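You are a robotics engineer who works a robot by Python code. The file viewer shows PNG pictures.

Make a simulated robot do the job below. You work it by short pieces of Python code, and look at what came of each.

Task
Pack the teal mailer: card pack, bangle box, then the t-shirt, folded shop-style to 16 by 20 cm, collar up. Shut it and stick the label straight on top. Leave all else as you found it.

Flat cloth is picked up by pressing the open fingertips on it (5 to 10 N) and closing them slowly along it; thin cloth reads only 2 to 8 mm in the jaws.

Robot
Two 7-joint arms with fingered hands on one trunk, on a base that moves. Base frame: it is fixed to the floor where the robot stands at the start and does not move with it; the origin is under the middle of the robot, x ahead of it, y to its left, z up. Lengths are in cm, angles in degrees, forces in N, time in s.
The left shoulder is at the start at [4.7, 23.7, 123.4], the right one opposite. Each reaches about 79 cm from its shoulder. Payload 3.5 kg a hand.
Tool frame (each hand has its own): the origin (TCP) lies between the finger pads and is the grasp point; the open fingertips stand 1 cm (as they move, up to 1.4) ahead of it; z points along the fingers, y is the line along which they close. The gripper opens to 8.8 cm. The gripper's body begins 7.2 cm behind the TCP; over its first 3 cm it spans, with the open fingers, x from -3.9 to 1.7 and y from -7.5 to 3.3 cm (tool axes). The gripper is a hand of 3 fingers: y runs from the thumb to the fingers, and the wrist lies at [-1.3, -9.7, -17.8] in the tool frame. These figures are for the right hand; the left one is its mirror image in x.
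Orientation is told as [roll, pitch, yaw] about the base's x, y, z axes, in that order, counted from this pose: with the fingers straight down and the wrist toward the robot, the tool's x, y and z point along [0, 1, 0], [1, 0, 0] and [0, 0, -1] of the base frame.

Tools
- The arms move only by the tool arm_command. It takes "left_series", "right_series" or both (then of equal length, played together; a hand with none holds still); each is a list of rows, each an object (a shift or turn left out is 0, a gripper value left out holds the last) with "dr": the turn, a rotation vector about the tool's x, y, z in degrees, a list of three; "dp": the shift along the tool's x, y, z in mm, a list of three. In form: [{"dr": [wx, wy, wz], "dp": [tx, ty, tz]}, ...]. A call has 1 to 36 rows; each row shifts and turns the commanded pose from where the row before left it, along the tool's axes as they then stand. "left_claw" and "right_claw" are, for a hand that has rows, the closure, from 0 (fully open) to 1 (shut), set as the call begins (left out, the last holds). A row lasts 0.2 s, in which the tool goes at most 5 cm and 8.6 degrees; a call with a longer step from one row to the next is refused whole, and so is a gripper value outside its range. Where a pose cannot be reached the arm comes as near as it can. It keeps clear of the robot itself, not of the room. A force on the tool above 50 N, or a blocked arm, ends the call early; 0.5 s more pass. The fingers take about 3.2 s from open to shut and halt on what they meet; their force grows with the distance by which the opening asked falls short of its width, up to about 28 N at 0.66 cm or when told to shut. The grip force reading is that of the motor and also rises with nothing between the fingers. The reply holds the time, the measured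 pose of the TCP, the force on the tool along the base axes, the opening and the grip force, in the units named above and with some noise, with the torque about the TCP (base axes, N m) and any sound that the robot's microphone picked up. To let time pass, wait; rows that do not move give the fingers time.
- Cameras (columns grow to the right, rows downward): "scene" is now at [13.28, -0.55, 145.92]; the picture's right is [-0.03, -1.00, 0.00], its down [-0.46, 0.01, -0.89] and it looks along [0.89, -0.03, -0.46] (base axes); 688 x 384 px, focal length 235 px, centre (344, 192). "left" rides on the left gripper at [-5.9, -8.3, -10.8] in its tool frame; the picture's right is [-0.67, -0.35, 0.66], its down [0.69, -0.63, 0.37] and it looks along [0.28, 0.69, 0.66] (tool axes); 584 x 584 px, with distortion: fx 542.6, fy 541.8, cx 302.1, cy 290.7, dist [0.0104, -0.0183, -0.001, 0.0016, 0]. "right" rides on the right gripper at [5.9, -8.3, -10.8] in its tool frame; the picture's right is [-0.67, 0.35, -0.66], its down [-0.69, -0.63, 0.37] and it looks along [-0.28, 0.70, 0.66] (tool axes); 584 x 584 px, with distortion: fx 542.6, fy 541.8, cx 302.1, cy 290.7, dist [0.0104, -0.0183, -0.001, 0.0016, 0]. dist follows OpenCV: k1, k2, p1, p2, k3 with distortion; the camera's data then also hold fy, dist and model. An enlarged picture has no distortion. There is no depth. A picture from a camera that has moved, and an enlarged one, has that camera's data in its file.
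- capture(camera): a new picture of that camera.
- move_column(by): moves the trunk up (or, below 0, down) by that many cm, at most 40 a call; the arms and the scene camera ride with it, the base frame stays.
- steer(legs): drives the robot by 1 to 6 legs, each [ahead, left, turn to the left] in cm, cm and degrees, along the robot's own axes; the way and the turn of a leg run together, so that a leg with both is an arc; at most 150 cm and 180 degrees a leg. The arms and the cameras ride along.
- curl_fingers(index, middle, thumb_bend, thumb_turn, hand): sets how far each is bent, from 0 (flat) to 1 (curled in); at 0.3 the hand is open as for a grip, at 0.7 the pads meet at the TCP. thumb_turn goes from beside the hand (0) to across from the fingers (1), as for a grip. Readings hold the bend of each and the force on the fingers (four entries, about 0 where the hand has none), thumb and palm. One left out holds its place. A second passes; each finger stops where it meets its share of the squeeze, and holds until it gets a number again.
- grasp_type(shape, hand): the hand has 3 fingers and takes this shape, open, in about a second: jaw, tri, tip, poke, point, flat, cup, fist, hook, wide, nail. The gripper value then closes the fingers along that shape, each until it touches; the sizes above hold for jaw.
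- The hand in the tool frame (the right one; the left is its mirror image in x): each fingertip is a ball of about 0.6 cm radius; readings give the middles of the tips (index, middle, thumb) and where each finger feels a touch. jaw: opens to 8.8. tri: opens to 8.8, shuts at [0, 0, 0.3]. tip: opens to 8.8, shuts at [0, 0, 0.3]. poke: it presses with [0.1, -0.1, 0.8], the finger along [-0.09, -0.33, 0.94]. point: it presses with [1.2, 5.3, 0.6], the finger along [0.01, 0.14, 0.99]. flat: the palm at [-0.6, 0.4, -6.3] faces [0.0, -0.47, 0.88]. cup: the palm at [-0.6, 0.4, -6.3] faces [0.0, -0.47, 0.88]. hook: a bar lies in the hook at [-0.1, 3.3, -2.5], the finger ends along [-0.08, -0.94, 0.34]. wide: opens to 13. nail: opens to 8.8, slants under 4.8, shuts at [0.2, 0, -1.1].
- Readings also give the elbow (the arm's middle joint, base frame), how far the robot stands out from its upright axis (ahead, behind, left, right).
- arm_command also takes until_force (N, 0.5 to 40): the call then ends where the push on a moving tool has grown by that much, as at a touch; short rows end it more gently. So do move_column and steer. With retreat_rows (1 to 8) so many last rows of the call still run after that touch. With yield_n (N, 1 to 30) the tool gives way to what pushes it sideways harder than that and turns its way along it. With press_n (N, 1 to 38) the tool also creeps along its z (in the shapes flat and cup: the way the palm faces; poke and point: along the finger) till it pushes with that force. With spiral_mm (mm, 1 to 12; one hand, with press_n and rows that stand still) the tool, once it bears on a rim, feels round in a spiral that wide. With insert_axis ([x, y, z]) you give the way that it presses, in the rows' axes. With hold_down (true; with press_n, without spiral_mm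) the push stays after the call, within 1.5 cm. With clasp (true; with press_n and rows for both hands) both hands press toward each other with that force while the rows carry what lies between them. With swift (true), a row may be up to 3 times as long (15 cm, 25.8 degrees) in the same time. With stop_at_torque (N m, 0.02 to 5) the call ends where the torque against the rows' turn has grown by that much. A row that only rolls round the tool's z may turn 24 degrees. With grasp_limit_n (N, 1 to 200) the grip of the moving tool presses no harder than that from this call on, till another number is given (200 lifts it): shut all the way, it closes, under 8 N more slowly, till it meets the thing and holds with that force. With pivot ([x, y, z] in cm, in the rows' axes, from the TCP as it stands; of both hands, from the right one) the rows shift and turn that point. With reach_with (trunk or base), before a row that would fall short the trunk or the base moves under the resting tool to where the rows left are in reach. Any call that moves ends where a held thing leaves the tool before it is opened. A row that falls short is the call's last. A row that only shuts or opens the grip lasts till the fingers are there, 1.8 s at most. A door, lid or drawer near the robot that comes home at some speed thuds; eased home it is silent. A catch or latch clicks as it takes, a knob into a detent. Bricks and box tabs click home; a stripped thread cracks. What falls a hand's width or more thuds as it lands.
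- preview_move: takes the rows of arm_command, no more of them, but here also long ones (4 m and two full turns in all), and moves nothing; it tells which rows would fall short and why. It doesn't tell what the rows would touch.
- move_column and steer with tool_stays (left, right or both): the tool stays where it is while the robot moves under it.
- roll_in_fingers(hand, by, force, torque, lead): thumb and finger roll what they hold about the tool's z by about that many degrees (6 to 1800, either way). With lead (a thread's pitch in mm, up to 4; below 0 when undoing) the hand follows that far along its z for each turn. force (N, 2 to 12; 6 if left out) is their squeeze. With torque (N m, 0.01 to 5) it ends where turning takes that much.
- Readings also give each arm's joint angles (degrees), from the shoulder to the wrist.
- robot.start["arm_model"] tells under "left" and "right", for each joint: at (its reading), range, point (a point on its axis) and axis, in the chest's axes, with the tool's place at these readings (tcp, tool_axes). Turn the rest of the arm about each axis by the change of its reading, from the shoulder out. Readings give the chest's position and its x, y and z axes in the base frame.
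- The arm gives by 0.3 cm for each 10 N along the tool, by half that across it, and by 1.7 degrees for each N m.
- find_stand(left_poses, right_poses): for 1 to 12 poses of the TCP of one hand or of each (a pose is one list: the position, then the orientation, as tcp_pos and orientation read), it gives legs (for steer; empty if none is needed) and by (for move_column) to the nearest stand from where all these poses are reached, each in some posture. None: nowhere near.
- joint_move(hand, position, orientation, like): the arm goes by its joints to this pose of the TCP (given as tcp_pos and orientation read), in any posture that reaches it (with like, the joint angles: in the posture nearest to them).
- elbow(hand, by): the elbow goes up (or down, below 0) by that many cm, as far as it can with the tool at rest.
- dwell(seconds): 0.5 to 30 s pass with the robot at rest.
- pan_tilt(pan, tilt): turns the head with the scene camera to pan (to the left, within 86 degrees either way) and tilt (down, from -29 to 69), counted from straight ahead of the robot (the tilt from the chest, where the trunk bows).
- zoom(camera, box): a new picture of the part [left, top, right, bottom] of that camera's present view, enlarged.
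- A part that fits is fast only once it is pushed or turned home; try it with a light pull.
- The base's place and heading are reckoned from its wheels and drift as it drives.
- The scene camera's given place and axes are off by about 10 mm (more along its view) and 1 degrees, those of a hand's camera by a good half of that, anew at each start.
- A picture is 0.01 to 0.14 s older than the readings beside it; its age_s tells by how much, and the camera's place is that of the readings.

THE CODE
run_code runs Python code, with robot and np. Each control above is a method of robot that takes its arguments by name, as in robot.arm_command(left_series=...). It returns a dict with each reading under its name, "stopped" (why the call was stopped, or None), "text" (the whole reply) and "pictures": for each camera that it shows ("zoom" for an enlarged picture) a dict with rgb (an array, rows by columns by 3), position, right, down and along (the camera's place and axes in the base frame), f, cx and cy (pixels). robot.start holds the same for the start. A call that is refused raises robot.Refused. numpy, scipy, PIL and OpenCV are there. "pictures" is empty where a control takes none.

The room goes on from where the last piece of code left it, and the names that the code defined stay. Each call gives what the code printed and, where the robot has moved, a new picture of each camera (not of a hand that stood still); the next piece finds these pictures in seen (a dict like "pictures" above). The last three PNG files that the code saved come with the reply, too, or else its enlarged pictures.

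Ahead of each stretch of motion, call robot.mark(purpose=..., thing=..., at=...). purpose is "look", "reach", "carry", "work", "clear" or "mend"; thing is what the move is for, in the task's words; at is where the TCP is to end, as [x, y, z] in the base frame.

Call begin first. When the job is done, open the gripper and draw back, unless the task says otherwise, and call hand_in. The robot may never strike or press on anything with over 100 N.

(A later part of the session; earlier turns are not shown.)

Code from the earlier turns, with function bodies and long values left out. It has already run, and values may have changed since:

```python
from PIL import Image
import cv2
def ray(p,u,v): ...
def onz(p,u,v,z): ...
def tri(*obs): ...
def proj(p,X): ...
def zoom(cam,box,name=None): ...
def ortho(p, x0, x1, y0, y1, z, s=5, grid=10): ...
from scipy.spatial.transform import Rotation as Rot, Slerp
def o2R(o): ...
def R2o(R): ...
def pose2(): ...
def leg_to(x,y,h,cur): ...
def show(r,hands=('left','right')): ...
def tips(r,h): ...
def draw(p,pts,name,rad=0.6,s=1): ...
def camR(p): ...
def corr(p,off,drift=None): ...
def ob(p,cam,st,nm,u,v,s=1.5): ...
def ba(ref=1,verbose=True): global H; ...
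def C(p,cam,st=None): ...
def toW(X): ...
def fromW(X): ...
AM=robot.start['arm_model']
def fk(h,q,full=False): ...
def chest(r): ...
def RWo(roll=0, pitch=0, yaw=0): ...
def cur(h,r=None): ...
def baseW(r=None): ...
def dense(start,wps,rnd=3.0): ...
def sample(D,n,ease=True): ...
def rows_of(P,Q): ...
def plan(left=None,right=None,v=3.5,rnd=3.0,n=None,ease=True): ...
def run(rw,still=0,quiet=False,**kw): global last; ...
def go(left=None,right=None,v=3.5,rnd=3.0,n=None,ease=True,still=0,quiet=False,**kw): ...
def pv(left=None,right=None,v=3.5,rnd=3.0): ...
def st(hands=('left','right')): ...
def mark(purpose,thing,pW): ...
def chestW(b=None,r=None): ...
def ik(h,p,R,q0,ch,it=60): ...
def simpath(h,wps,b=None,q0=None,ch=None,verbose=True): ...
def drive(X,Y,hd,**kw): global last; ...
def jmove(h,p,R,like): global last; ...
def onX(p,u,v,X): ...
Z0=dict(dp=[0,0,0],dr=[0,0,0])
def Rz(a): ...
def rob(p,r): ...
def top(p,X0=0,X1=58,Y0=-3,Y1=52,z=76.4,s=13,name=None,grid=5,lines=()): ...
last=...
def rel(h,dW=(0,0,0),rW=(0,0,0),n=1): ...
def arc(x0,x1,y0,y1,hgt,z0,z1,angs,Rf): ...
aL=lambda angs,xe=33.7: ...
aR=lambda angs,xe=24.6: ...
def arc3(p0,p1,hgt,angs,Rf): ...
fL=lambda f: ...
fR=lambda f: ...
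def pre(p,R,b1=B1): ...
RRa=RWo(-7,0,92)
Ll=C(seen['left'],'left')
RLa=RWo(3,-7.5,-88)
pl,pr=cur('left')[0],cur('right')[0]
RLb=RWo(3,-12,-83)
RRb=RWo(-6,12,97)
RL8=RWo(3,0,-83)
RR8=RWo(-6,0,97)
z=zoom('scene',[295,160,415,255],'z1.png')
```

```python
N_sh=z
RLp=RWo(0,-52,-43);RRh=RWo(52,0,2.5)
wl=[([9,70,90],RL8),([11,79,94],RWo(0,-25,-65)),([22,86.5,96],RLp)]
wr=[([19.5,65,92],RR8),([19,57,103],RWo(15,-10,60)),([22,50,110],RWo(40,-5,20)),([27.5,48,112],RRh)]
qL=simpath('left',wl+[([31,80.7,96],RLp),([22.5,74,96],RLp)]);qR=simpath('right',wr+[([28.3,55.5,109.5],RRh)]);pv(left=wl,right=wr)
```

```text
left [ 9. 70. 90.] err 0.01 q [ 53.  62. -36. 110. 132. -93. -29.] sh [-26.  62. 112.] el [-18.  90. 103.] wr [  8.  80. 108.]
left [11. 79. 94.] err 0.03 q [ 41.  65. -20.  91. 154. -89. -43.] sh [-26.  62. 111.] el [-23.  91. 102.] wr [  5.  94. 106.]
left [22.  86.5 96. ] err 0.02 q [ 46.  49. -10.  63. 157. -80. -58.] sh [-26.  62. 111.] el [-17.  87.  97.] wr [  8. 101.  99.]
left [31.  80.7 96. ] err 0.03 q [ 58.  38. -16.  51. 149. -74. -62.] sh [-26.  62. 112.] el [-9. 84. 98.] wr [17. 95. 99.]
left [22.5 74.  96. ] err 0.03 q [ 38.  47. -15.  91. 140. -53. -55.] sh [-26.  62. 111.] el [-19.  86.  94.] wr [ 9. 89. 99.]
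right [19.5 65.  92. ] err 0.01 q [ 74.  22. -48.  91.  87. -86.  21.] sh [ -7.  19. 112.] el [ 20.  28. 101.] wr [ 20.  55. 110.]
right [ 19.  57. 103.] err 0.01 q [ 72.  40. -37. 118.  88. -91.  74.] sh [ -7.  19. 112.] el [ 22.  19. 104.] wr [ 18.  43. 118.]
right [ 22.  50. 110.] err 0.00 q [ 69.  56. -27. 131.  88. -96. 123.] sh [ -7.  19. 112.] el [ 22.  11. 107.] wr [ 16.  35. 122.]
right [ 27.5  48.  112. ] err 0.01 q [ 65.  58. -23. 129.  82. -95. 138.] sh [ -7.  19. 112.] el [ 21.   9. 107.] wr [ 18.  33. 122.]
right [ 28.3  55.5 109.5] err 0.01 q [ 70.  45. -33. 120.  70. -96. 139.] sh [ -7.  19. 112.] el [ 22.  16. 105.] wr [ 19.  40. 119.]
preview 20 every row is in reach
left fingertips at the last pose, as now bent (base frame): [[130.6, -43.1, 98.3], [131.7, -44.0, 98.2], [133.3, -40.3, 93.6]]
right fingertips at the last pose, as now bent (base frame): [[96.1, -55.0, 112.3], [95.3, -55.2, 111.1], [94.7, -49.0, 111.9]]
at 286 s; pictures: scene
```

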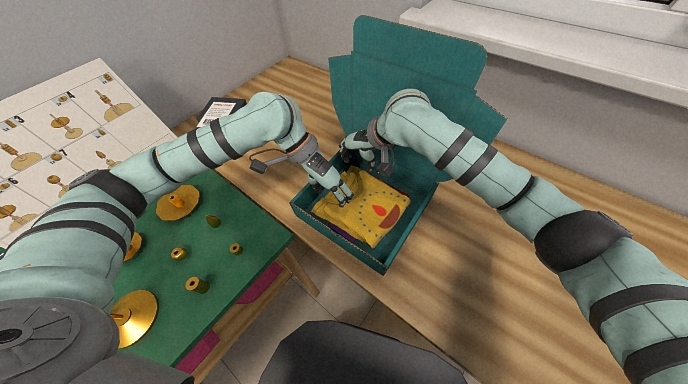

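```python
mark('reach','the mailer',[28.3,55.5,109.5])
go(left=wl,right=wr,v=3.0,left_claw=1.0,right_claw=0.5)
O_lid=zoom('scene',[315,5,515,205],'z1.png');O_sh=zoom('scene',[280,140,450,285],'z2.png')
```

```text
t 291.4 stopped None base [-24.11  36.91  23.2 ] chest [-21.4   38.11 111.81]
  ! ["left joints allow a turn about the tool's z of: [50.0, -60.0]", "right joints allow a turn about the tool's z of: [30.0, -170.0]", 'stops so far: 1']
  left [22.07 86.37 96.08] [ -0.2 -51.7 -43. ] F [1.06 0.36 0.2 ] w 0.0 g 2.7 ff [0.0, 0.0, 0.1, 0.0, 0.0, 0.0] 
     q [44.9, 43.4, 0.5, 63.2, 148.0, -86.3, -50.9] el [-15.99  85.65  95.6 ]
  right [ 27.45  48.1  112.01] [51.7 -0.2  2.3] F [ 1.69 -0.93  0.9 ] w 4.4 g 0.1 ff [0.0, 0.0, 0.0, 0.0, 0.0, 0.1] 
     q [66.9, 59.0, -24.7, 129.0, 81.8, -95.7, 139.8] el [ 21.11   8.36 107.4 ]
at 291 s; pictures: scene, right, left, z1.png, z2.png
```

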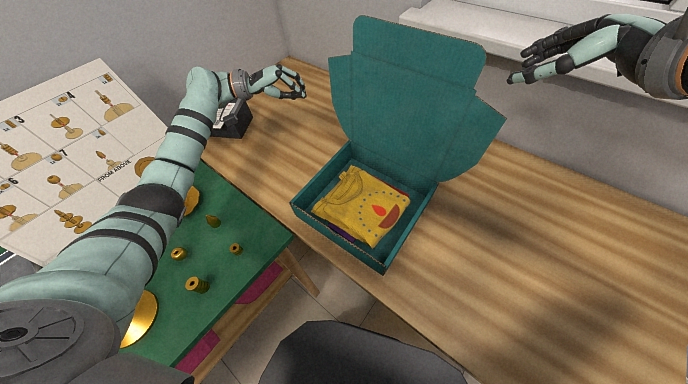

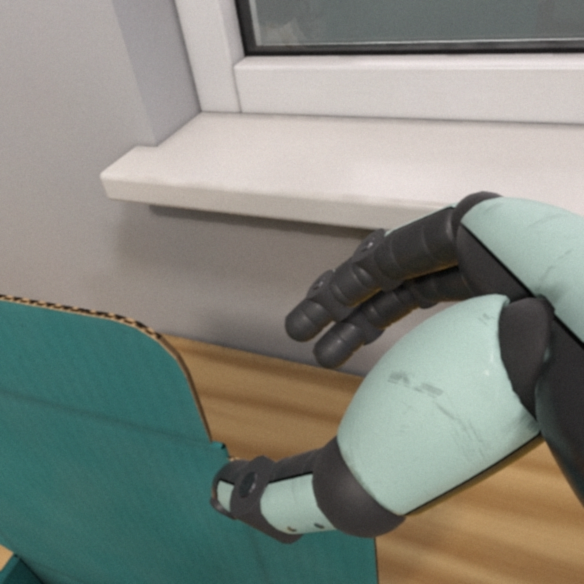

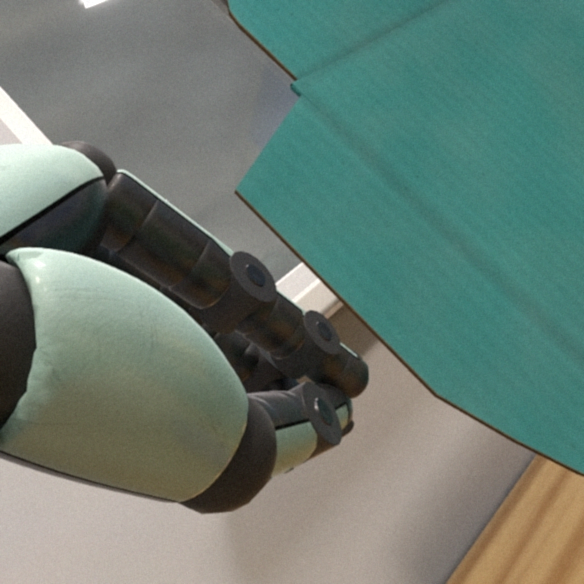

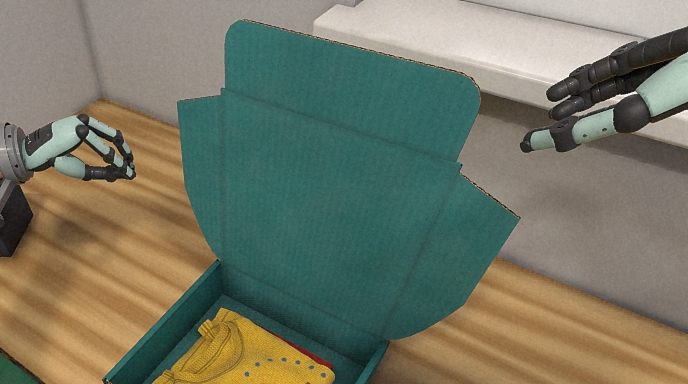

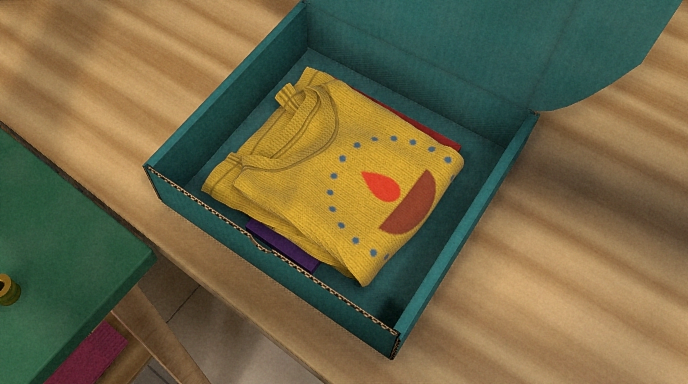

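```python
Ol=C(O_lid,'scene');Os=C(O_sh,'scene');Ll=C(seen['left'],'left');Rr=C(seen['right'],'right')
for n,o in [('lidTL',[(Ol,221,88),(Ll,291,86)]),('flapL tip',[(Ol,177,100),(Ll,236,191)]),('flapL knee',[(Ol,186,188),(Ll,437,396)]),('lidTR',[(Ol,462,164),(Rr,224,444)])]:
    X,e=tri(*o);print(n,toW(X),np.round(e[0],2))
FL,FR,BR,BL=[toW(onz(Os,u,v,82.95)) for u,v in [(143,166),(401,335),(539,114),(302,0)]];print(FL,FR,BR,BL)
print([toW(onz(Os,u,v,zz)) for u,v,zz in [(202,188,77.0),(307,66,77.3),(464,162,78.5),(366,287,78.5),(425,222,78.5)]])
hsv=cv2.cvtColor(O_sh['rgb'],cv2.COLOR_RGB2HSV)
top(Os,0,32,48,80,78.2,22,name='o1.png');
```

```text
lidTL [ 27.28  75.54 106.61] 0.0
flapL tip [ 27.04  81.38 103.87] 0.05
flapL knee [26.87 81.28 93.15] 0.09
lidTR [ 28.38  52.14 106.6 ] 0.02
[ 3.08 75.78 82.95] [ 4.45 50.06 82.95] [28.28 50.99 82.95] [27.12 76.78 82.95]
[array([ 6.35, 73.09, 77.  ]), array([24.05, 73.94, 77.3 ]), array([22.8 , 54.43, 78.5 ]), array([ 7.32, 54.83, 78.5 ]), array([15.37, 54.07, 78.5 ])]
at 291 s; pictures: o1.png
```

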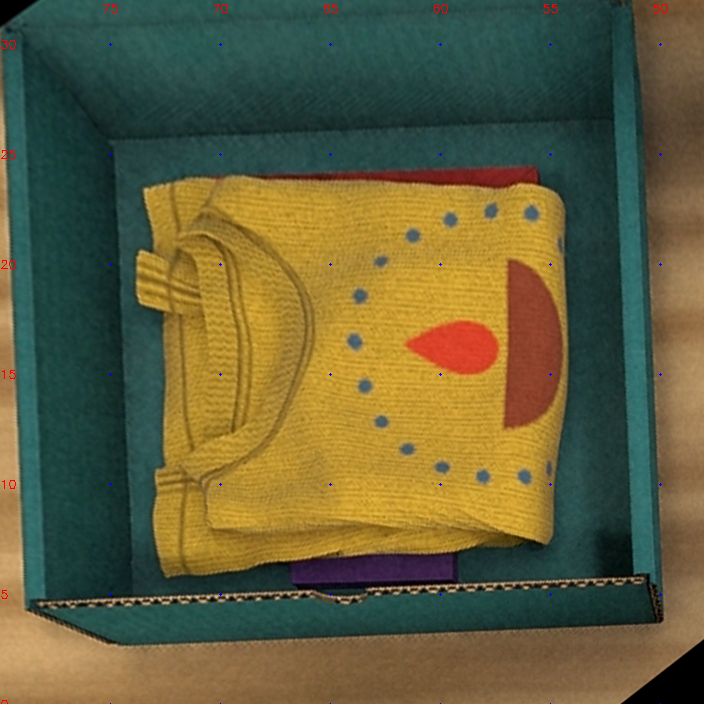

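```python
PSI=2.65;HC=np.array([27.98,63.84,0.])   # hinge centre (mid board), box frame
def B(x,y,z): return HC+Rz(PSI)@np.array([x,y,0.])+[0,0,z]
def flap_pt(side,ang,rho,z): return B(-rho*np.sin(np.radians(ang)),side*(11.7+rho*np.cos(np.radians(ang))),z)
RRh=RWo(52,0,PSI)
go(left=[([27,85,96],RLp),(flap_pt(1,-36,6.1,96),RLp)],right=[(B(0,-11,111),RRh),(B(0,-7.8,109.6),RRh)],v=1.8,rnd=1.0)
run({'right':[Z0]*5},right_claw=1.0,grasp_limit_n=10)
print(toW(tips(last,'right')))
```

```text
t 293.4 stopped None base [-24.11  36.91  23.2 ] chest [-21.37  38.12 111.86]
  ! ["left joints allow a turn about the tool's z of: [20.0, -40.0]", "right joints allow a turn about the tool's z of: [20.0, -70.0]", 'stops so far: 1']
  left [30.85 80.58 95.98] [  0.3 -51.9 -43.2] F [ 1.9   0.65 -0.2 ] w 0.0 g 3.2 ff [0.0, 0.0, 0.1, 0.0, 0.1, 0.1] 
     q [56.5, 33.3, -4.2, 52.9, 138.3, -79.4, -55.9] el [-8.8  82.07 96.9 ]
  right [ 28.28  56.08 109.6 ] [52.   0.2  2.8] F [-0.02 -2.42 -0.4 ] w 4.4 g 0.0 ff [0.0, 0.0, 0.1, 0.0, 0.1, 0.1] 
     q [71.8, 44.5, -33.7, 118.8, 70.3, -96.1, 139.8] el [ 22.34  16.07 105.2 ]
t 296.6 stopped None base [-24.11  36.91  23.2 ] chest [-21.36  38.14 111.86]
  ! ['left_mean force: [0.77, -1.59, -0.36]', 'right_mean force: [-2.08, -0.46, -0.49]', 'right_touch: [[0.41, 0.12, 0.29], [-0.87, 0.08, 0.28], [0.03, -0.23, 0.2]]', "right joints allow a turn about the tool's z of: [20.0, -70.0]", 'stops so far: 1']
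  right [ 28.28  56.09 109.59] [52.   0.2  2.8] F [ 0.54 -1.28 -0.8 ] w 0.0 g 9.9 ff [4.5, 4.4, 0.0, 0.1, 9.0, 0.0] 
     q [71.7, 44.5, -33.7, 118.8, 70.3, -96.1, 139.8] el [ 22.34  16.07 105.2 ]
[[ 28.67  56.65 109.69]
 [ 28.73  55.79 108.72]
 [ 27.7   56.23 109.43]]
at 297 s; pictures: scene, right, left
```

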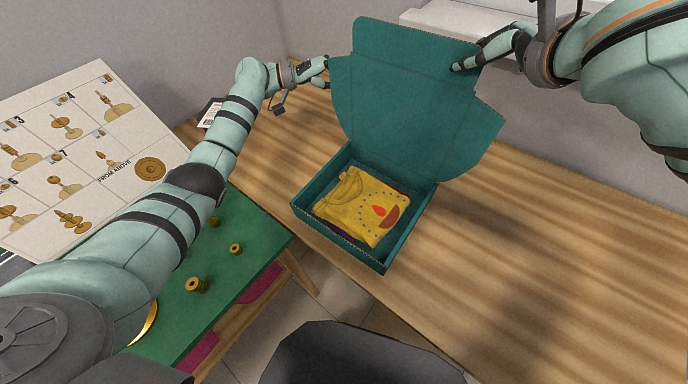

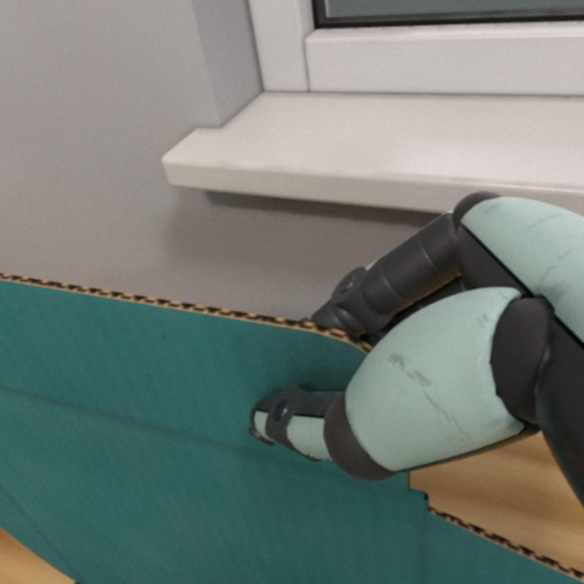

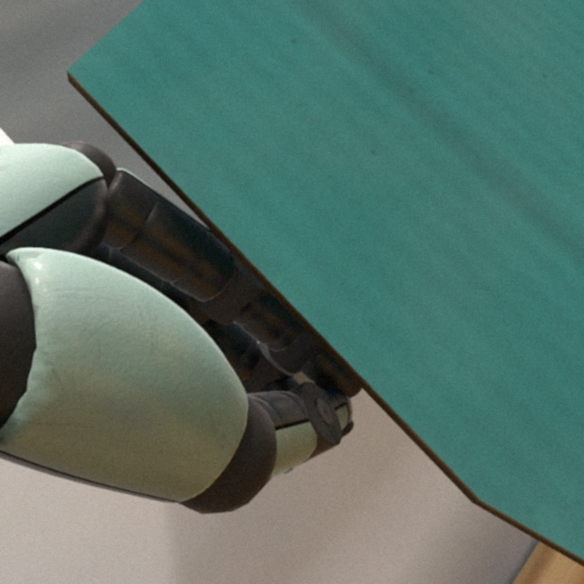

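```python
mark('work','the mailer',flap_pt(1,115,4.7,96))
w=[(flap_pt(1,a,r,96),RLp) for a,r in [(-20,5.6),(0,5.2),(20,4.9),(40,4.7),(60,4.7)]]
go(left=w,v=1.0,rnd=0.5,still=2)
z=zoom('scene',[280,5,515,280],'z1.png')
```

```text
t 299.3 stopped None base [-24.11  36.91  23.2 ] chest [-21.37  38.14 111.8 ]
  ! ['left_mean force: [5.22, -0.16, 0.24]', 'right_mean force: [-5.36, -2.23, -0.23]', 'right_touch: [[0.34, 0.08, 0.19], [-0.86, 0.22, 0.34], [-0.17, -0.18, 0.25]]', "left joints allow a turn about the tool's z of: [200.0, -40.0]", 'stops so far: 1']
  left [23.18 77.78 95.99] [ -0.6 -52.6 -43. ] F [0.97 5.02 0.1 ] w 0.0 g 3.6 ff [0.0, 0.0, 0.1, 0.1, 0.0, 3.8] 
     q [39.0, 38.5, -2.7, 81.6, 136.9, -70.7, -48.1] el [-17.19  83.49  92.3 ]
at 299 s; pictures: scene, left, z1.png
```

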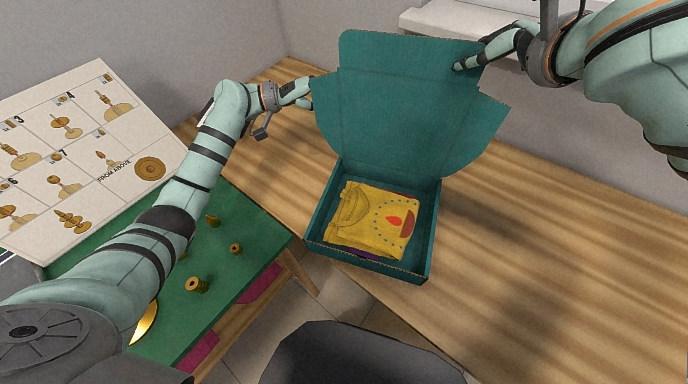

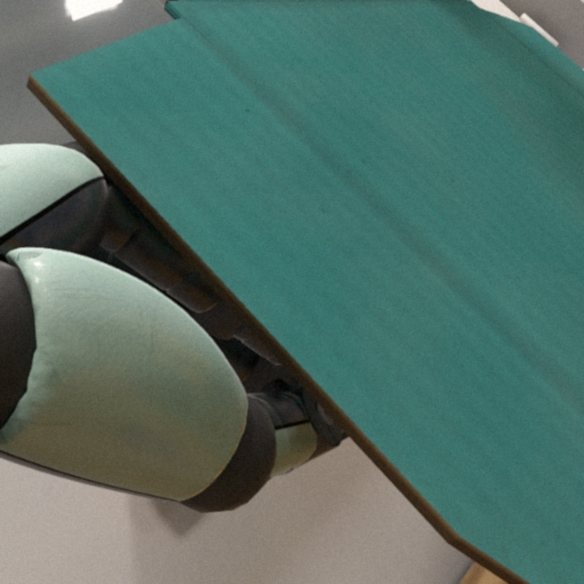

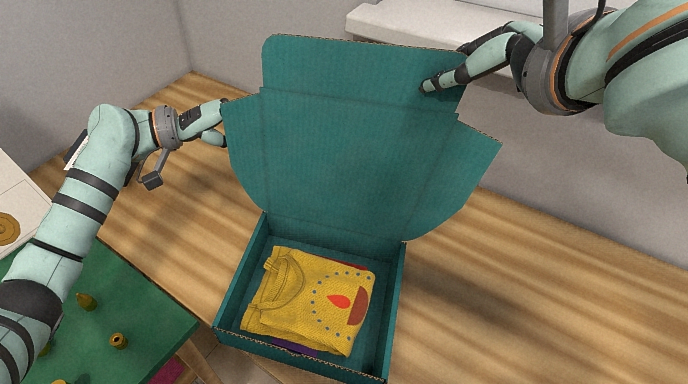

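```python
print(last['text'])
P_lid=zoom('scene',[295,15,520,195],'z1.png');P_box=zoom('scene',[290,140,460,295],'z2.png')
L20=seen['left'];R20=robot.capture(camera='right')['pictures']['right'];Image.fromarray(R20['rgb']).save('z3.png')
```

```text
time: 299.3
left_tcp_pos: [123.88, -43.97, 95.99]
left_orientation: [-0.6, -52.6, -125.4]
left_wrist_force: [5.1, -0.3, 0.1]
left_mean force: [5.22, -0.16, 0.24]
left_wrist_torque: [0.38, 0.25, -0.34]
left_width: 0.0
left_gripper_force: 3.6
left_shape: jaw
left_bend: [0.7, 0.71, 0.68, 1.0]
left_finger forces: [0.0, 0.0, 0.1, 0.1, 0.0, 3.8]
left_fingertips: [[-0.62, 0.05, 0.3], [1.0, 0.12, 0.3], [0.19, -0.38, 0.1]]
left_joint angles: [39.0, 38.5, -2.7, 81.6, 136.9, -70.7, -48.1]
left_elbow: [124.2, -3.2, 92.3]
right_tcp_pos: [102.95, -51.96, 109.61]
right_orientation: [52.0, 0.2, -79.5]
right_wrist_force: [-5.2, -2.1, -0.2]
right_mean force: [-5.36, -2.23, -0.23]
right_wrist_torque: [-0.09, -0.23, 0.24]
right_width: 0.0
right_gripper_force: 9.6
right_shape: jaw
right_bend: [0.71, 0.69, 0.7, 1.0]
right_finger forces: [4.3, 6.6, 0.0, 0.0, 11.4, 0.1]
right_fingertips: [[0.51, 0.36, 0.21], [-0.86, 0.73, 0.44], [-0.12, -0.65, 0.21]]
right_touch: [[0.34, 0.08, 0.19], [-0.86, 0.22, 0.34], [-0.17, -0.18, 0.25]]
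right_joint angles: [71.8, 44.7, -33.5, 118.9, 70.5, -96.1, 139.6]
right_elbow: [62.5, -51.4, 105.2]
left joints allow a turn about the tool's z of: [200.0, -40.0]
trunk travel left (down, up): [-19.7, 25.8]
robot x, y, heading: [77.12, -2.5, -59.2]
stands out: [61.0, 24.0, 47.0, 45.0]
chest position: [78.7, -5.05, 111.8]
chest axes: [[0.5018, -0.8462, -0.1793], [0.8601, 0.5102, -0.0006], [0.0919, -0.1539, 0.9838]]
head pan, tilt: [14.9, 47.9]
stops so far: 1
at 299 s; pictures: z1.png, z2.png, z3.png
```

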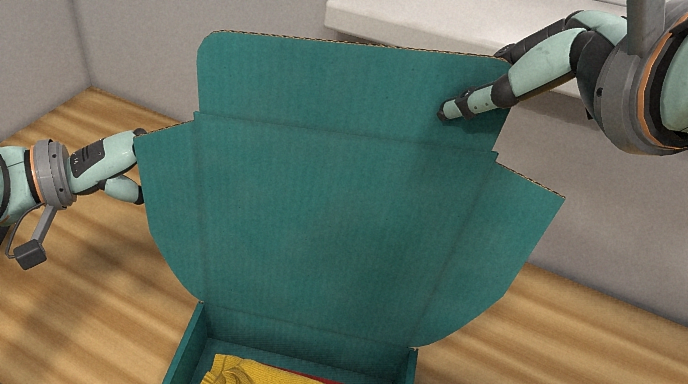

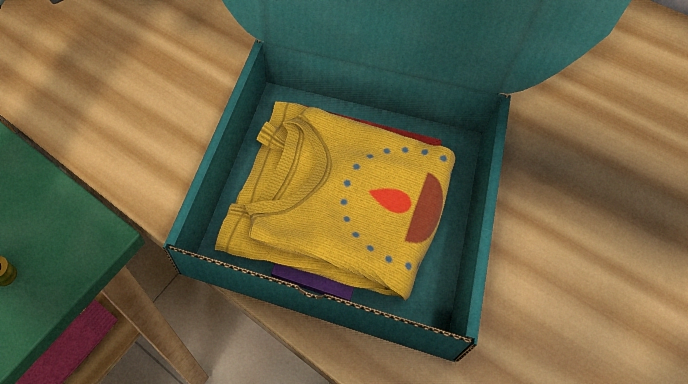

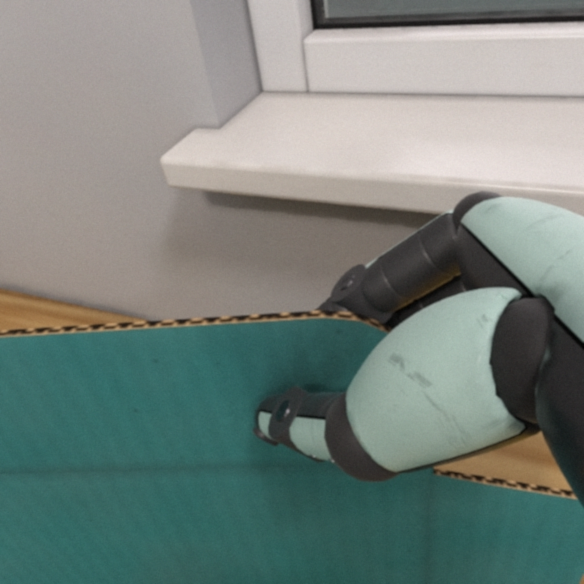

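```python
Pb=C(P_box,'scene');Pl=C(P_lid,'scene');Ll=C(L20,'left')
def boxpose(p,pts,zz=82.95):
    # pts: dict of FL,FR,BR,BL pixel -> centre of hinge, psi
    M=dict(FL=(-24.05,12.9),FR=(-24.05,-12.9),BR=(0.1,-12.9),BL=(0.1,12.9))
    A=np.array([M[k] for k in pts]);Q=np.array([toW(onz(p,*pts[k],zz))[:2] for k in pts])
    a=A-A.mean(0);q=Q-Q.mean(0);th=np.arctan2((a[:,0]*q[:,1]-a[:,1]*q[:,0]).sum(),(a*q).sum())
    R2_=Rz(np.degrees(th))[:2,:2];hc=Q.mean(0)-R2_@A.mean(0)
    print('corners',Q.round(2).tolist(),'res',np.abs(A@R2_.T+hc-Q).max().round(2),'centre',(hc+R2_@[-12,0]).round(2))
    return np.r_[hc,0],np.degrees(th)
print(boxpose(Os,dict(FL=(143,166),FR=(401,335),BR=(539,114))))
HC,PSI=boxpose(Pb,dict(FL=(164,245),FR=(476,340),BR=(511,94),BL=(255,40)));print(HC,PSI)
def toB(X): return Rz(-PSI)@(np.array(X)-HC)
for n,o in [('lidTL',[(Pl,194,112),(Ll,165,3)]),('flapL tip',[(Pl,134,137),(Ll,28,78)]),('flapL knee',[(Pl,150,228),(Ll,446,538)])]:
    X,e=tri(*o);print(n,toW(X),toB(toW(X)),np.round(e[0],2))
print('right grip in box',toB(cur('right')[0]),'left',toB(cur('left')[0]))
```

```text
corners [[3.08, 75.78], [4.45, 50.06], [28.28, 50.99]] res 0.18 centre [15.74 63.41]
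(array([27.73, 63.94,  0.  ]), np.float64(2.521854196777834))
corners [[-1.46, 67.13], [7.53, 42.84], [30.13, 50.96], [20.94, 75.33]] res 0.22 centre [14.26 59.06]
[25.52 63.21  0.  ] 20.23095244097989
lidTL [ 21.43  74.13 106.63] [ -0.06  11.66 106.63] 0.02
flapL tip [ 19.06  79.39 103.87] [ -0.47  17.42 103.87] 0.05
flapL knee [19.05 79.46 93.41] [-0.45 17.49 93.41] 0.11
right grip in box [  0.14  -7.76 109.61] left [ 2.84 14.48 95.99]
at 299 s; pictures: none, as the robot has not moved
```

```python
def Bd(v): return Rz(PSI)@np.array(v,float)
def fork(side,alpha,tilt=15):
    a=np.radians(alpha);r=np.array([-np.sin(a),side*np.cos(a),0]);n=np.array([-np.cos(a),-side*np.sin(a),0])
    t=np.radians(tilt);zz=-r*np.cos(t)-np.array([0,0,1.])*np.sin(t)
    return Rz(PSI)@np.array([np.cross(n,zz),n,zz]).T
print(toB(chestW()[0]))
for side,h,zz in((1,'left',99),(-1,'right',99)):
    w=[]
    if h=='left': w=[(B(-1,22,96),RLp),(B(-4,23,zz),fork(1,35))]
    else: w=[(B(0,-16,112),RWo(52,0,PSI)),(B(-4,-24,106),RWo(40,-10,PSI+50)),(B(-3,-23,zz),fork(-1,30))]
    w+=[(flap_pt(side,0,1.9,zz),fork(side,25))]+[(flap_pt(side,a,1.9,zz),fork(side,a+25)) for a in (35,70,105)]
    simpath(h,w)
```

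```text
[-52.67  -7.3  111.8 ]
left [16.97 83.5  96.  ] err 0.01 q [ 32.  45.   4.  82. 146. -79. -48.] sh [-26.  62. 111.] el [-22.  86.  93.] wr [ 3. 98. 99.]
left [13.81 83.41 99.  ] err 1.29 q [  41.   41.   14.   78.  163. -132.  -97.] sh [-26.  62. 111.] el [-17.  85.  94.] wr [  5. 100. 105.]
left [20.82 75.97 99.  ] err 1.29 q [  55.   31.    6.   66.  163. -140.  -96.] sh [-26.  62. 112.] el [-9. 82. 96.] wr [ 15.  94. 105.]
left [19.91 75.27 99.  ] err 0.63 q [  38.   14.   23.  104.  119. -115.  -88.] sh [-26.  62. 111.] el [-13.  74.  87.] wr [  5.  88. 105.]
left [19.57 74.18 99.  ] err 0.00 q [  31.  -10.   20.  129.   68. -101.  -84.] sh [-26.  62. 111.] el [-13.  61.  84.] wr [  0.  76. 105.]
left [19.92 73.09 99.  ] err 0.01 q [ 24. -23.  -4. 129.  -1. -73. -69.] sh [-27.  62. 111.] el [-15.  53.  85.] wr [  3.  63. 105.]
right [ 31.05  48.19 112.  ] err 0.00 q [ 62.  57. -18. 112.  95. -79. 100.] sh [ -7.  19. 112.] el [ 21.   8. 105.] wr [ 27.  31. 122.]
right [ 30.07  39.3  106.  ] err 0.00 q [  55.   54.   -9.   90.  143. -102.   33.] sh [ -7.  19. 112.] el [ 19.   8. 102.] wr [ 38.  24. 117.]
right [30.66 40.59 99.  ] err 0.00 q [  43.   22.   20.   91.  154. -140.  -81.] sh [ -7.  18. 112.] el [13. 17. 90.] wr [ 37.  22. 105.]
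right [30.22 50.45 99.  ] err 0.02 q [  53.   11.   17.   81.  143. -140.  -85.] sh [ -7.  19. 112.] el [14. 25. 91.] wr [ 38.  33. 105.]
right [29.08 50.39 99.  ] err 0.02 q [  42.  -15.   28.  116.   98. -128.  -83.] sh [ -7.  18. 112.] el [ 3. 32. 87.] wr [ 26.  31. 105.]
right [28.12 51.   99.  ] err 0.01 q [ 25. -23.   0. 130.  37. -86. -85.] sh [ -8.  18. 111.] el [-6. 33. 85.] wr [ 14.  37. 105.]
right [27.67 52.06 99.  ] err 0.00 q [ 25. -23. -23. 118. -27. -75. -42.] sh [ -8.  18. 111.] el [-6. 34. 85.] wr [  9.  49. 105.]
at 299 s; pictures: none, as the robot has not moved
```

```python
import inspect
from PIL import Image
for c in ['scene','left','right']:
    r=robot.capture(camera=c)
    p=r['pictures'][c]
    im=Image.fromarray(p['rgb'])
    if c=='scene': im=im.resize((1376,768),Image.LANCZOS)
    im.save(f'now_{c}.png')
print(r['text'][:3000])
```

```text
taken
at 299 s; pictures: now_scene.png, now_left.png, now_right.png
```

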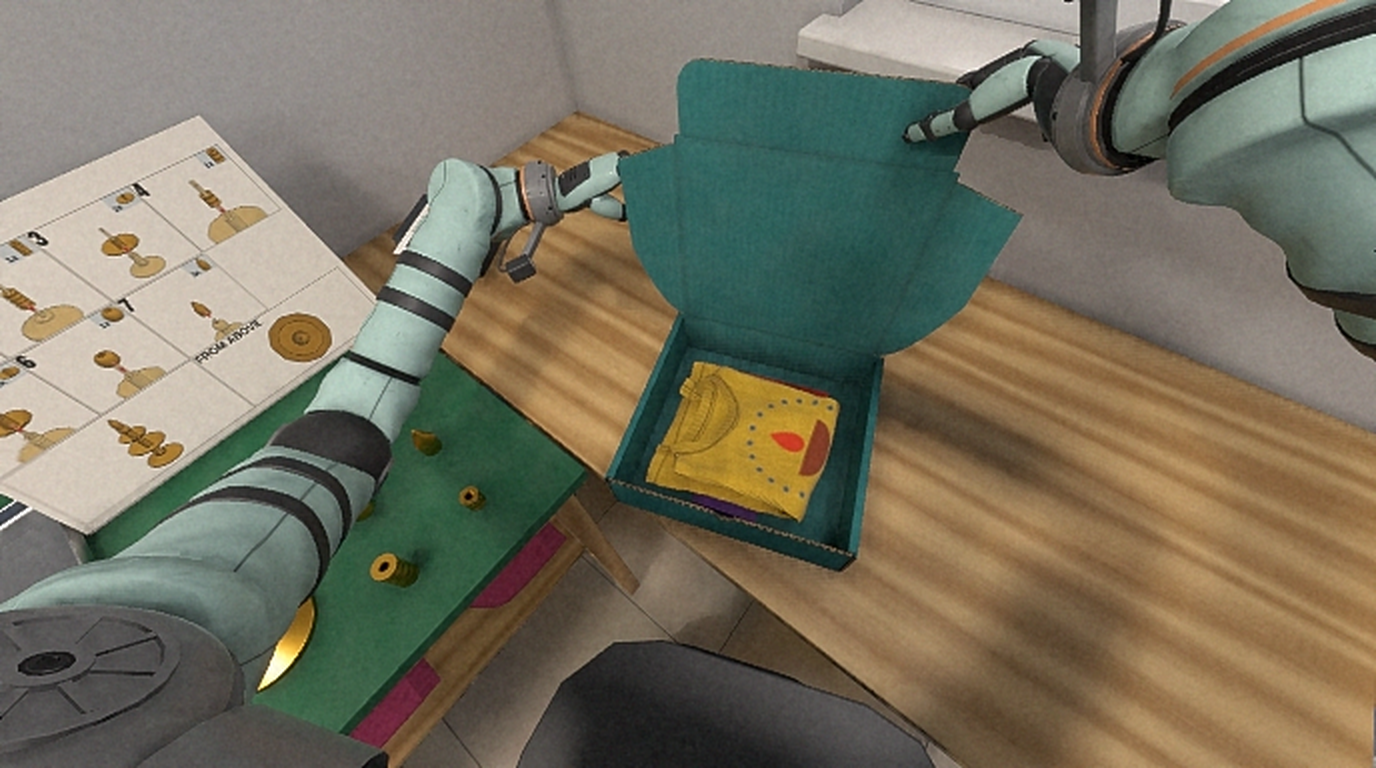

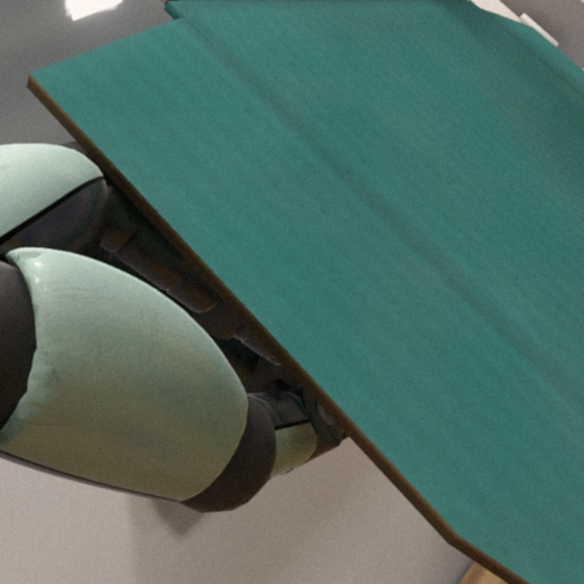

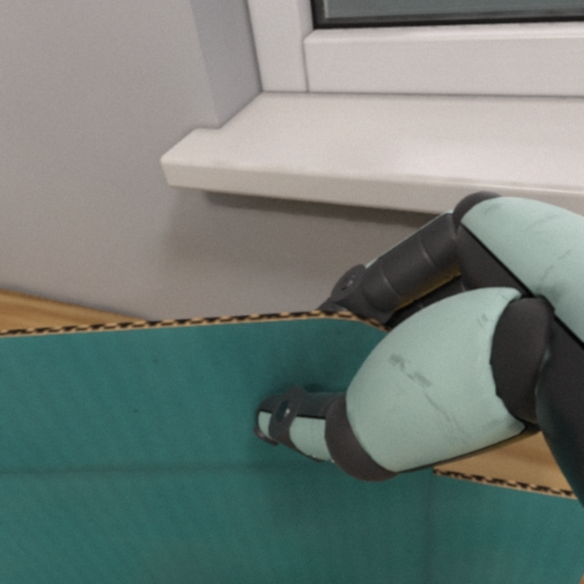

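```python
st()
print({h:[j['range'] for j in robot.start['arm_model'][h]['joints']] if 'joints' in robot.start['arm_model'][h] else list(robot.start['arm_model'][h].keys()) for h in ['left','right']})
def RyB(a): return Rot.from_rotvec(np.radians(a)*Bd([0,1,0])).as_matrix()
R0t=RWo(52,0,PSI)
def tuckpose(phi,th,rho=3.0,y=-7.76):
    return B(-rho*np.sin(np.radians(phi)),y,106.6+rho*np.cos(np.radians(phi))),RyB(-th)@R0t
wps=[tuckpose(*a) for a in [(0,20),(25,50),(50,75),(80,92),(105,105),(130,115)]]
simpath('right',wps)
for p,R in wps: print('wr',toB(p+R@[-1.3,-9.7,-17.8]).round(1),'cam',toB(p+R@[5.9,-8.3,-10.8]).round(1))
```

```text
t 299.3 stopped None base [-24.11  36.91  23.2 ] chest [-21.37  38.14 111.8 ]
  ! ['left_mean force: [5.22, -0.16, 0.24]', 'right_mean force: [-5.36, -2.23, -0.23]', 'right_touch: [[0.34, 0.08, 0.19], [-0.86, 0.22, 0.34], [-0.17, -0.18, 0.25]]', "left joints allow a turn about the tool's z of: [200.0, -40.0]", 'stops so far: 1']
  left [23.18 77.78 95.99] [ -0.6 -52.6 -43. ] F [0.97 5.02 0.1 ] w 0.0 g 3.6 ff [0.0, 0.0, 0.1, 0.1, 0.0, 3.8] 
     q [39.0, 38.5, -2.7, 81.6, 136.9, -70.7, -48.1] el [-17.19  83.49  92.3 ]
  right [ 28.33  55.97 109.61] [52.   0.2  2.9] F [ 1.39 -5.43 -0.2 ] w 0.0 g 9.6 ff [4.3, 6.6, 0.0, 0.0, 11.4, 0.1] 
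     q [71.8, 44.7, -33.5, 118.9, 70.5, -96.1, 139.6] el [ 22.43  15.95 105.2 ]
{'left': ['at', 'range', 'point', 'axis', 'slides', 'tcp', 'tool_axes'], 'right': ['at', 'range', 'point', 'axis', 'slides', 'tcp', 'tool_axes']}
right [ 28.2   55.93 109.6 ] err 0.00 q [ 61.  48. -30. 120.  57. -65. 104.] sh [ -7.  19. 112.] el [ 21.  13. 102.] wr [ 22.  38. 116.]
right [ 27.01  55.49 109.32] err 0.00 q [ 47.  41. -28. 125.  18. -43.  89.] sh [ -7.  18. 112.] el [17. 12. 95.] wr [ 19.  37. 108.]
right [ 26.05  55.13 108.53] err 0.00 q [ 35.  30. -24. 120. -15. -12.  74.] sh [ -8.  18. 111.] el [11. 13. 88.] wr [ 20.  37. 102.]
right [ 25.43  54.9  107.12] err 0.00 q [ 29.  19. -17. 111. -32.  17.  57.] sh [ -8.  18. 111.] el [ 7. 16. 85.] wr [22. 38. 97.]
right [ 25.48  54.92 105.82] err 0.03 q [ 29.  13. -13. 102. -37.  39.  39.] sh [ -8.  18. 111.] el [ 5. 19. 84.] wr [24. 39. 94.]
right [ 26.05  55.13 104.67] err 0.02 q [ 32.  11. -11.  92. -40.  56.  25.] sh [ -8.  18. 111.] el [ 6. 20. 85.] wr [27. 40. 92.]
wr [-12.5 -22.6 115.6] cam [-11.7 -12.6 117.4]
wr [-15.1 -22.6 108.3] cam [-15.3 -12.6 110.2]
wr [-14.4 -22.6 101.7] cam [-15.4 -12.6 103.4]
wr [-12.5 -22.6  97.1] cam [-14.  -12.6  98.4]
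wr [-10.  -22.6  93.9] cam [-11.7 -12.6  94.9]
wr [ -7.2 -22.6  91.7] cam [ -9.  -12.6  92.4]
at 299 s; pictures: none, as the robot has not moved
```

```python
def nat(side,alpha,tilt=15):
    a=np.radians(alpha);r=np.array([-np.sin(a),side*np.cos(a),0]);n=np.array([-np.cos(a),-side*np.sin(a),0])
    t=np.radians(tilt);zz=-r*np.cos(t)-np.array([0,0,1.])*np.sin(t)
    return Rz(PSI)@np.array([np.cross(-n,zz),-n,zz]).T
print(AM['left']['range'],AM['right']['range'])
for dz in [7,11]:
    ch=chestW();ch=(ch[0]+[0,0,dz],ch[1])
    print('--- dz',dz)
    qr,e,_=ik('right',*cur('right'),last['right_joint angles'],ch,200)
    qr=simpath('right',wps,q0=qr,ch=ch)
    ql,e,_=ik('left',*cur('left'),last['left_joint angles'],ch,200)
    for tilt in [25]:
        L=[(B(2.8,21,97),cur('left')[1]),(flap_pt(1,0,8.5,101.5),nat(1,0,tilt)),(flap_pt(1,0,3.3,100),nat(1,0,tilt)),(flap_pt(1,15,3.3,100),nat(1,45,tilt)),(flap_pt(1,40,3.3,100),nat(1,65,tilt)),(flap_pt(1,100,3.3,100),nat(1,70,tilt))]
        simpath('left',L,q0=ql,ch=ch)
        Rr_=[(B(-4,-21,104),RyB(-70)@R0t),(flap_pt(-1,0,8.5,101.5),nat(-1,0,tilt)),(flap_pt(-1,0,3.3,100),nat(-1,0,tilt)),(flap_pt(-1,15,3.3,100),nat(-1,45,tilt)),(flap_pt(-1,40,3.3,100),nat(-1,65,tilt)),(flap_pt(-1,100,3.3,100),nat(-1,70,tilt))]
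        simpath('right',Rr_,q0=qr,ch=ch)
        for p,R in Rr_: print('wr',toB(p+R@[-1.3,-9.7,-17.8]).round(1),'cam',toB(p+R@[5.9,-8.3,-10.8]).round(1))
```

```text
[[-66.0, 170.0], [-23.0, 147.0], [-147.0, 147.0], [2.0, 144.0], [-164.0, 164.0], [-164.0, 164.0], [-172.0, 172.0]] [[-66.0, 170.0], [-23.0, 147.0], [-147.0, 147.0], [2.0, 144.0], [-164.0, 164.0], [-164.0, 164.0], [-172.0, 172.0]]
--- dz 7
right [ 28.2   55.93 109.6 ] err 0.00 q [ 55.  49. -37. 119.  44. -54. 105.] sh [ -7.  19. 119.] el [ 19.  11. 106.] wr [ 22.  38. 116.]
right [ 27.01  55.49 109.32] err 0.00 q [ 39.  39. -33. 121.   2. -32.  92.] sh [ -7.  18. 118.] el [14. 10. 98.] wr [ 19.  37. 108.]
right [ 26.05  55.13 108.53] err 0.01 q [ 26.  22. -22. 113. -33.   4.  75.] sh [ -8.  18. 118.] el [ 6. 14. 92.] wr [ 20.  37. 102.]
right [ 25.43  54.9  107.12] err 0.01 q [ 22.  10. -14. 102. -43.  34.  50.] sh [ -8.  18. 118.] el [ 2. 18. 90.] wr [22. 38. 97.]
right [ 25.48  54.92 105.82] err 0.03 q [ 25.   7. -10.  92. -45.  55.  31.] sh [ -8.  18. 118.] el [ 2. 20. 90.] wr [24. 39. 94.]
right [ 26.05  55.13 104.67] err 0.03 q [ 29.   7.  -9.  81. -47.  71.  16.] sh [ -8.  18. 118.] el [ 4. 21. 91.] wr [27. 40. 92.]
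left [20.89 83.88 97.  ] err 0.02 q [ 38.  38.   1.  65. 147. -85. -58.] sh [-26.  62. 118.] el [-17.  84.  99.] wr [  7.  99. 100.]
left [ 18.54  82.16 101.5 ] err 0.02 q [ 36.  66. -24.  91. 135. -45.  27.] sh [-26.  62. 118.] el [-25.  91. 108.] wr [  4.  94. 108.]
left [ 20.33  77.28 100.  ] err 0.02 q [ 39.  64. -31.  96. 125. -35.  32.] sh [-26.  62. 118.] el [-23.  90. 107.] wr [  5.  90. 106.]
left [ 19.57  76.88 100.  ] err 0.03 q [ 22.  40. -15. 125.  25. -67. 130.] sh [-27.  62. 118.] el [-25.  82.  96.] wr [  0.  75. 106.]
left [ 18.61  75.82 100.  ] err 0.03 q [ 22.  21. -19. 128.   6. -91. 142.] sh [-27.  62. 118.] el [-22.  74.  91.] wr [  1.  68. 106.]
left [ 18.62  72.52 100.  ] err 0.02 q [ 22.  13. -24. 128.  -3. -99. 146.] sh [-27.  62. 118.] el [-20.  70.  90.] wr [  2.  63. 106.]
right [ 29.03  42.12 104.  ] err 0.01 q [ 11.  34.  -8. 114. -32.  21.  79.] sh [ -8.  18. 118.] el [ 2.  5. 93.] wr [22. 24. 98.]
right [ 32.51  44.25 101.5 ] err 0.03 q [ 65.  79. -72. 110.  26.  -0. 131.] sh [ -7.  19. 119.] el [ 18.   1. 118.] wr [ 29.  25. 108.]
right [ 30.71  49.13 100.  ] err 0.02 q [ 62.  70. -68. 110.  26. -10. 133.] sh [ -7.  19. 119.] el [ 19.   4. 114.] wr [ 27.  30. 106.]
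right [ 29.87  48.94 100.  ] err 0.01 q [ 41.  42. -45. 127.  17. -93. 168.] sh [ -7.  18. 118.] el [14. 10. 99.] wr [ 14.  38. 106.]
right [ 28.45  49.12 100.  ] err 0.03 q [  35.   18.  -40.  122.    5. -119.  171.] sh [ -8.  18. 118.] el [ 8. 19. 93.] wr [ 10.  44. 106.]
right [ 26.32  51.64 100.  ] err 0.03 q [  34.    6.  -42.  117.   -4. -123.  171.] sh [ -8.  18. 118.] el [ 5. 24. 91.] wr [  7.  48. 106.]
wr [-16.7 -35.8  98.3] cam [-17.5 -25.9 100.1]
wr [ -9.7 -36.9 107.8] cam [ -8.3 -27.5 111.4]
wr [ -9.7 -31.7 106.3] cam [ -8.3 -22.3 109.9]
wr [-19.5 -19.8 106.3] cam [-11.9 -14.2 109.9]
wr [-21.3 -12.5 106.3] cam [-12.2  -9.8 109.9]
wr [-22.2  -7.7 106.3] cam [-12.9  -5.8 109.9]
--- dz 11
right [ 28.2   55.93 109.6 ] err 0.00 q [ 52.  49. -41. 118.  36. -48. 106.] sh [ -7.  18. 123.] el [ 18.  10. 109.] wr [ 22.  38. 116.]
right [ 27.01  55.49 109.32] err 0.00 q [ 34.  37. -34. 117.  -8. -25.  94.] sh [ -8.  18. 122.] el [ 12.  10. 101.] wr [ 19.  37. 108.]
right [ 26.05  55.13 108.53] err 0.01 q [ 21.  16. -19. 107. -41.  14.  72.] sh [ -8.  18. 122.] el [ 3. 15. 94.] wr [ 20.  37. 102.]
right [ 25.43  54.9  107.12] err 0.01 q [ 20.   6. -11.  96. -46.  44.  45.] sh [ -8.  18. 122.] el [-0. 19. 93.] wr [22. 38. 97.]
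right [ 25.48  54.92 105.82] err 0.03 q [ 24.   5.  -9.  85. -48.  64.  25.] sh [ -8.  18. 122.] el [ 1. 21. 94.] wr [24. 39. 94.]
right [ 26.05  55.13 104.67] err 0.03 q [ 29.   5.  -9.  73. -50.  80.   9.] sh [ -8.  18. 122.] el [ 4. 22. 95.] wr [27. 40. 92.]
left [20.89 83.88 97.  ] err 0.02 q [ 39.  36.   1.  58. 147. -88. -63.] sh [-26.  62. 122.] el [-17.  83. 102.] wr [  7.  99. 100.]
left [ 18.54  82.16 101.5 ] err 0.02 q [ 33.  62. -23.  88. 135. -45.  21.] sh [-26.  62. 122.] el [-25.  90. 109.] wr [  4.  94. 108.]
left [ 20.33  77.28 100.  ] err 0.02 q [ 35.  59. -30.  92. 125. -36.  25.] sh [-26.  62. 122.] el [-23.  89. 109.] wr [  5.  90. 106.]
left [ 19.57  76.88 100.  ] err 0.02 q [ 16.  29. -11. 121.  21. -60. 117.] sh [-27.  62. 122.] el [-26.  77.  96.] wr [  0.  75. 106.]
left [ 18.61  75.82 100.  ] err 0.03 q [ 14.   9. -13. 124.  -5. -75. 128.] sh [-27.  62. 122.] el [-24.  67.  93.] wr [  1.  68. 106.]
left [ 18.62  72.52 100.  ] err 0.03 q [ 14.   2. -19. 123. -17. -80. 133.] sh [-27.  62. 122.] el [-23.  63.  92.] wr [  2.  63. 106.]
right [ 29.03  42.12 104.  ] err 0.01 q [  9.  27.  -7. 108. -38.  30.  75.] sh [ -8.  18. 122.] el [-0.  7. 95.] wr [22. 24. 98.]
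right [ 32.51  44.25 101.5 ] err 0.02 q [ 57.  74. -67. 107.  12.   1. 138.] sh [ -7.  19. 123.] el [ 17.   1. 118.] wr [ 29.  25. 108.]
right [ 30.71  49.13 100.  ] err 0.01 q [ 57.  66. -67. 106.  13.  -8. 139.] sh [ -7.  19. 123.] el [ 19.   4. 115.] wr [ 27.  30. 106.]
right [ 29.87  48.94 100.  ] err 0.01 q [ 35.  39. -45. 122.   8. -86. 166.] sh [ -8.  18. 122.] el [ 12.  10. 101.] wr [ 14.  38. 106.]
right [ 28.45  49.12 100.  ] err 0.03 q [  31.   18.  -42.  118.   -2. -110.  171.] sh [ -8.  18. 122.] el [ 6. 18. 96.] wr [ 10.  44. 106.]
right [ 26.32  51.64 100.  ] err 0.03 q [  30.    7.  -43.  113.  -11. -114.  171.] sh [ -8.  18. 122.] el [ 3. 23. 94.] wr [  7.  48. 106.]
wr [-16.7 -35.8  98.3] cam [-17.5 -25.9 100.1]
wr [ -9.7 -36.9 107.8] cam [ -8.3 -27.5 111.4]
wr [ -9.7 -31.7 106.3] cam [ -8.3 -22.3 109.9]
wr [-19.5 -19.8 106.3] cam [-11.9 -14.2 109.9]
wr [-21.3 -12.5 106.3] cam [-12.2  -9.8 109.9]
wr [-22.2  -7.7 106.3] cam [-12.9  -5.8 109.9]
at 299 s; pictures: none, as the robot has not moved
```

```python
mark('reach','left side flap of the teal mailer',flap_pt(1,0,9,101.5))
L=[(B(2.8,21.5,95),cur('left')[1]),(flap_pt(1,0,9.2,93.7),nat(1,0,25))]
pv(left=L)
go(left=L,v=3.0,rnd=1.5,left_claw=0.6)
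last=robot.move_column(by=8,tool_stays='right');st()
print(toB(cur('left')[0]),toB(cur('right')[0]))
```

```text
preview 15 every row is in reach
left fingertips at the last pose, as now bent (base frame): [[127.7, -38.8, 94.2], [128.3, -38.5, 92.7], [127.9, -38.2, 93.5]]
t 303.1 stopped None base [-24.11  36.91  23.2 ] chest [-21.45  38.12 111.86]
  ! ['right_touch: [[0.36, 0.03, 0.17], [-1.11, 0.28, 0.31], [-0.02, -0.22, 0.37]]', "left joints allow a turn about the tool's z of: [80.0, -120.0]", 'stops so far: 1']
  left [18.29 82.73 93.77] [-64.5   0.   20.6] F [ 1.65 -0.52  1.  ] w 3.4 g 0.0 ff [0.1, 0.0, 0.0, 0.0, 0.0, 0.0] 
     q [34.3, 66.1, -22.8, 90.6, 135.5, -45.3, 25.5] el [-25.27  90.21 100.8 ]
t 305.1 stopped None base [-24.11  36.91  23.2 ] chest [-24.    37.02 120.14]
  ! ['right_touch: [[0.41, 0.01, 0.18], [-0.97, 0.23, 0.24], [0.04, -0.2, 0.27]]', 'stops so far: 1']
  left [ 18.26  82.69 101.65] [-64.4  -0.4  20.5] F [ 1.78 -0.24  0.2 ] w 3.4 g 0.1 ff [0.0, 0.0, 0.0, 0.0, 0.0, 0.0] 
     q [32.5, 53.7, -15.5, 82.2, 126.3, -57.1, 30.8] el [-24.39  86.97 105.5 ]
  right [ 28.22  56.03 109.58] [52.   0.2  3. ] F [ 0.83 -2.83  2.6 ] w 0.0 g 9.9 ff [3.7, 8.0, 0.0, 0.0, 11.7, 0.1] 
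     q [57.3, 40.4, -39.2, 113.4, 54.6, -81.2, 131.1] el [ 17.93  14.03 108.7 ]
[ -0.08  20.79 101.65] [  0.05  -7.67 109.58]
at 305 s; pictures: scene, left
```

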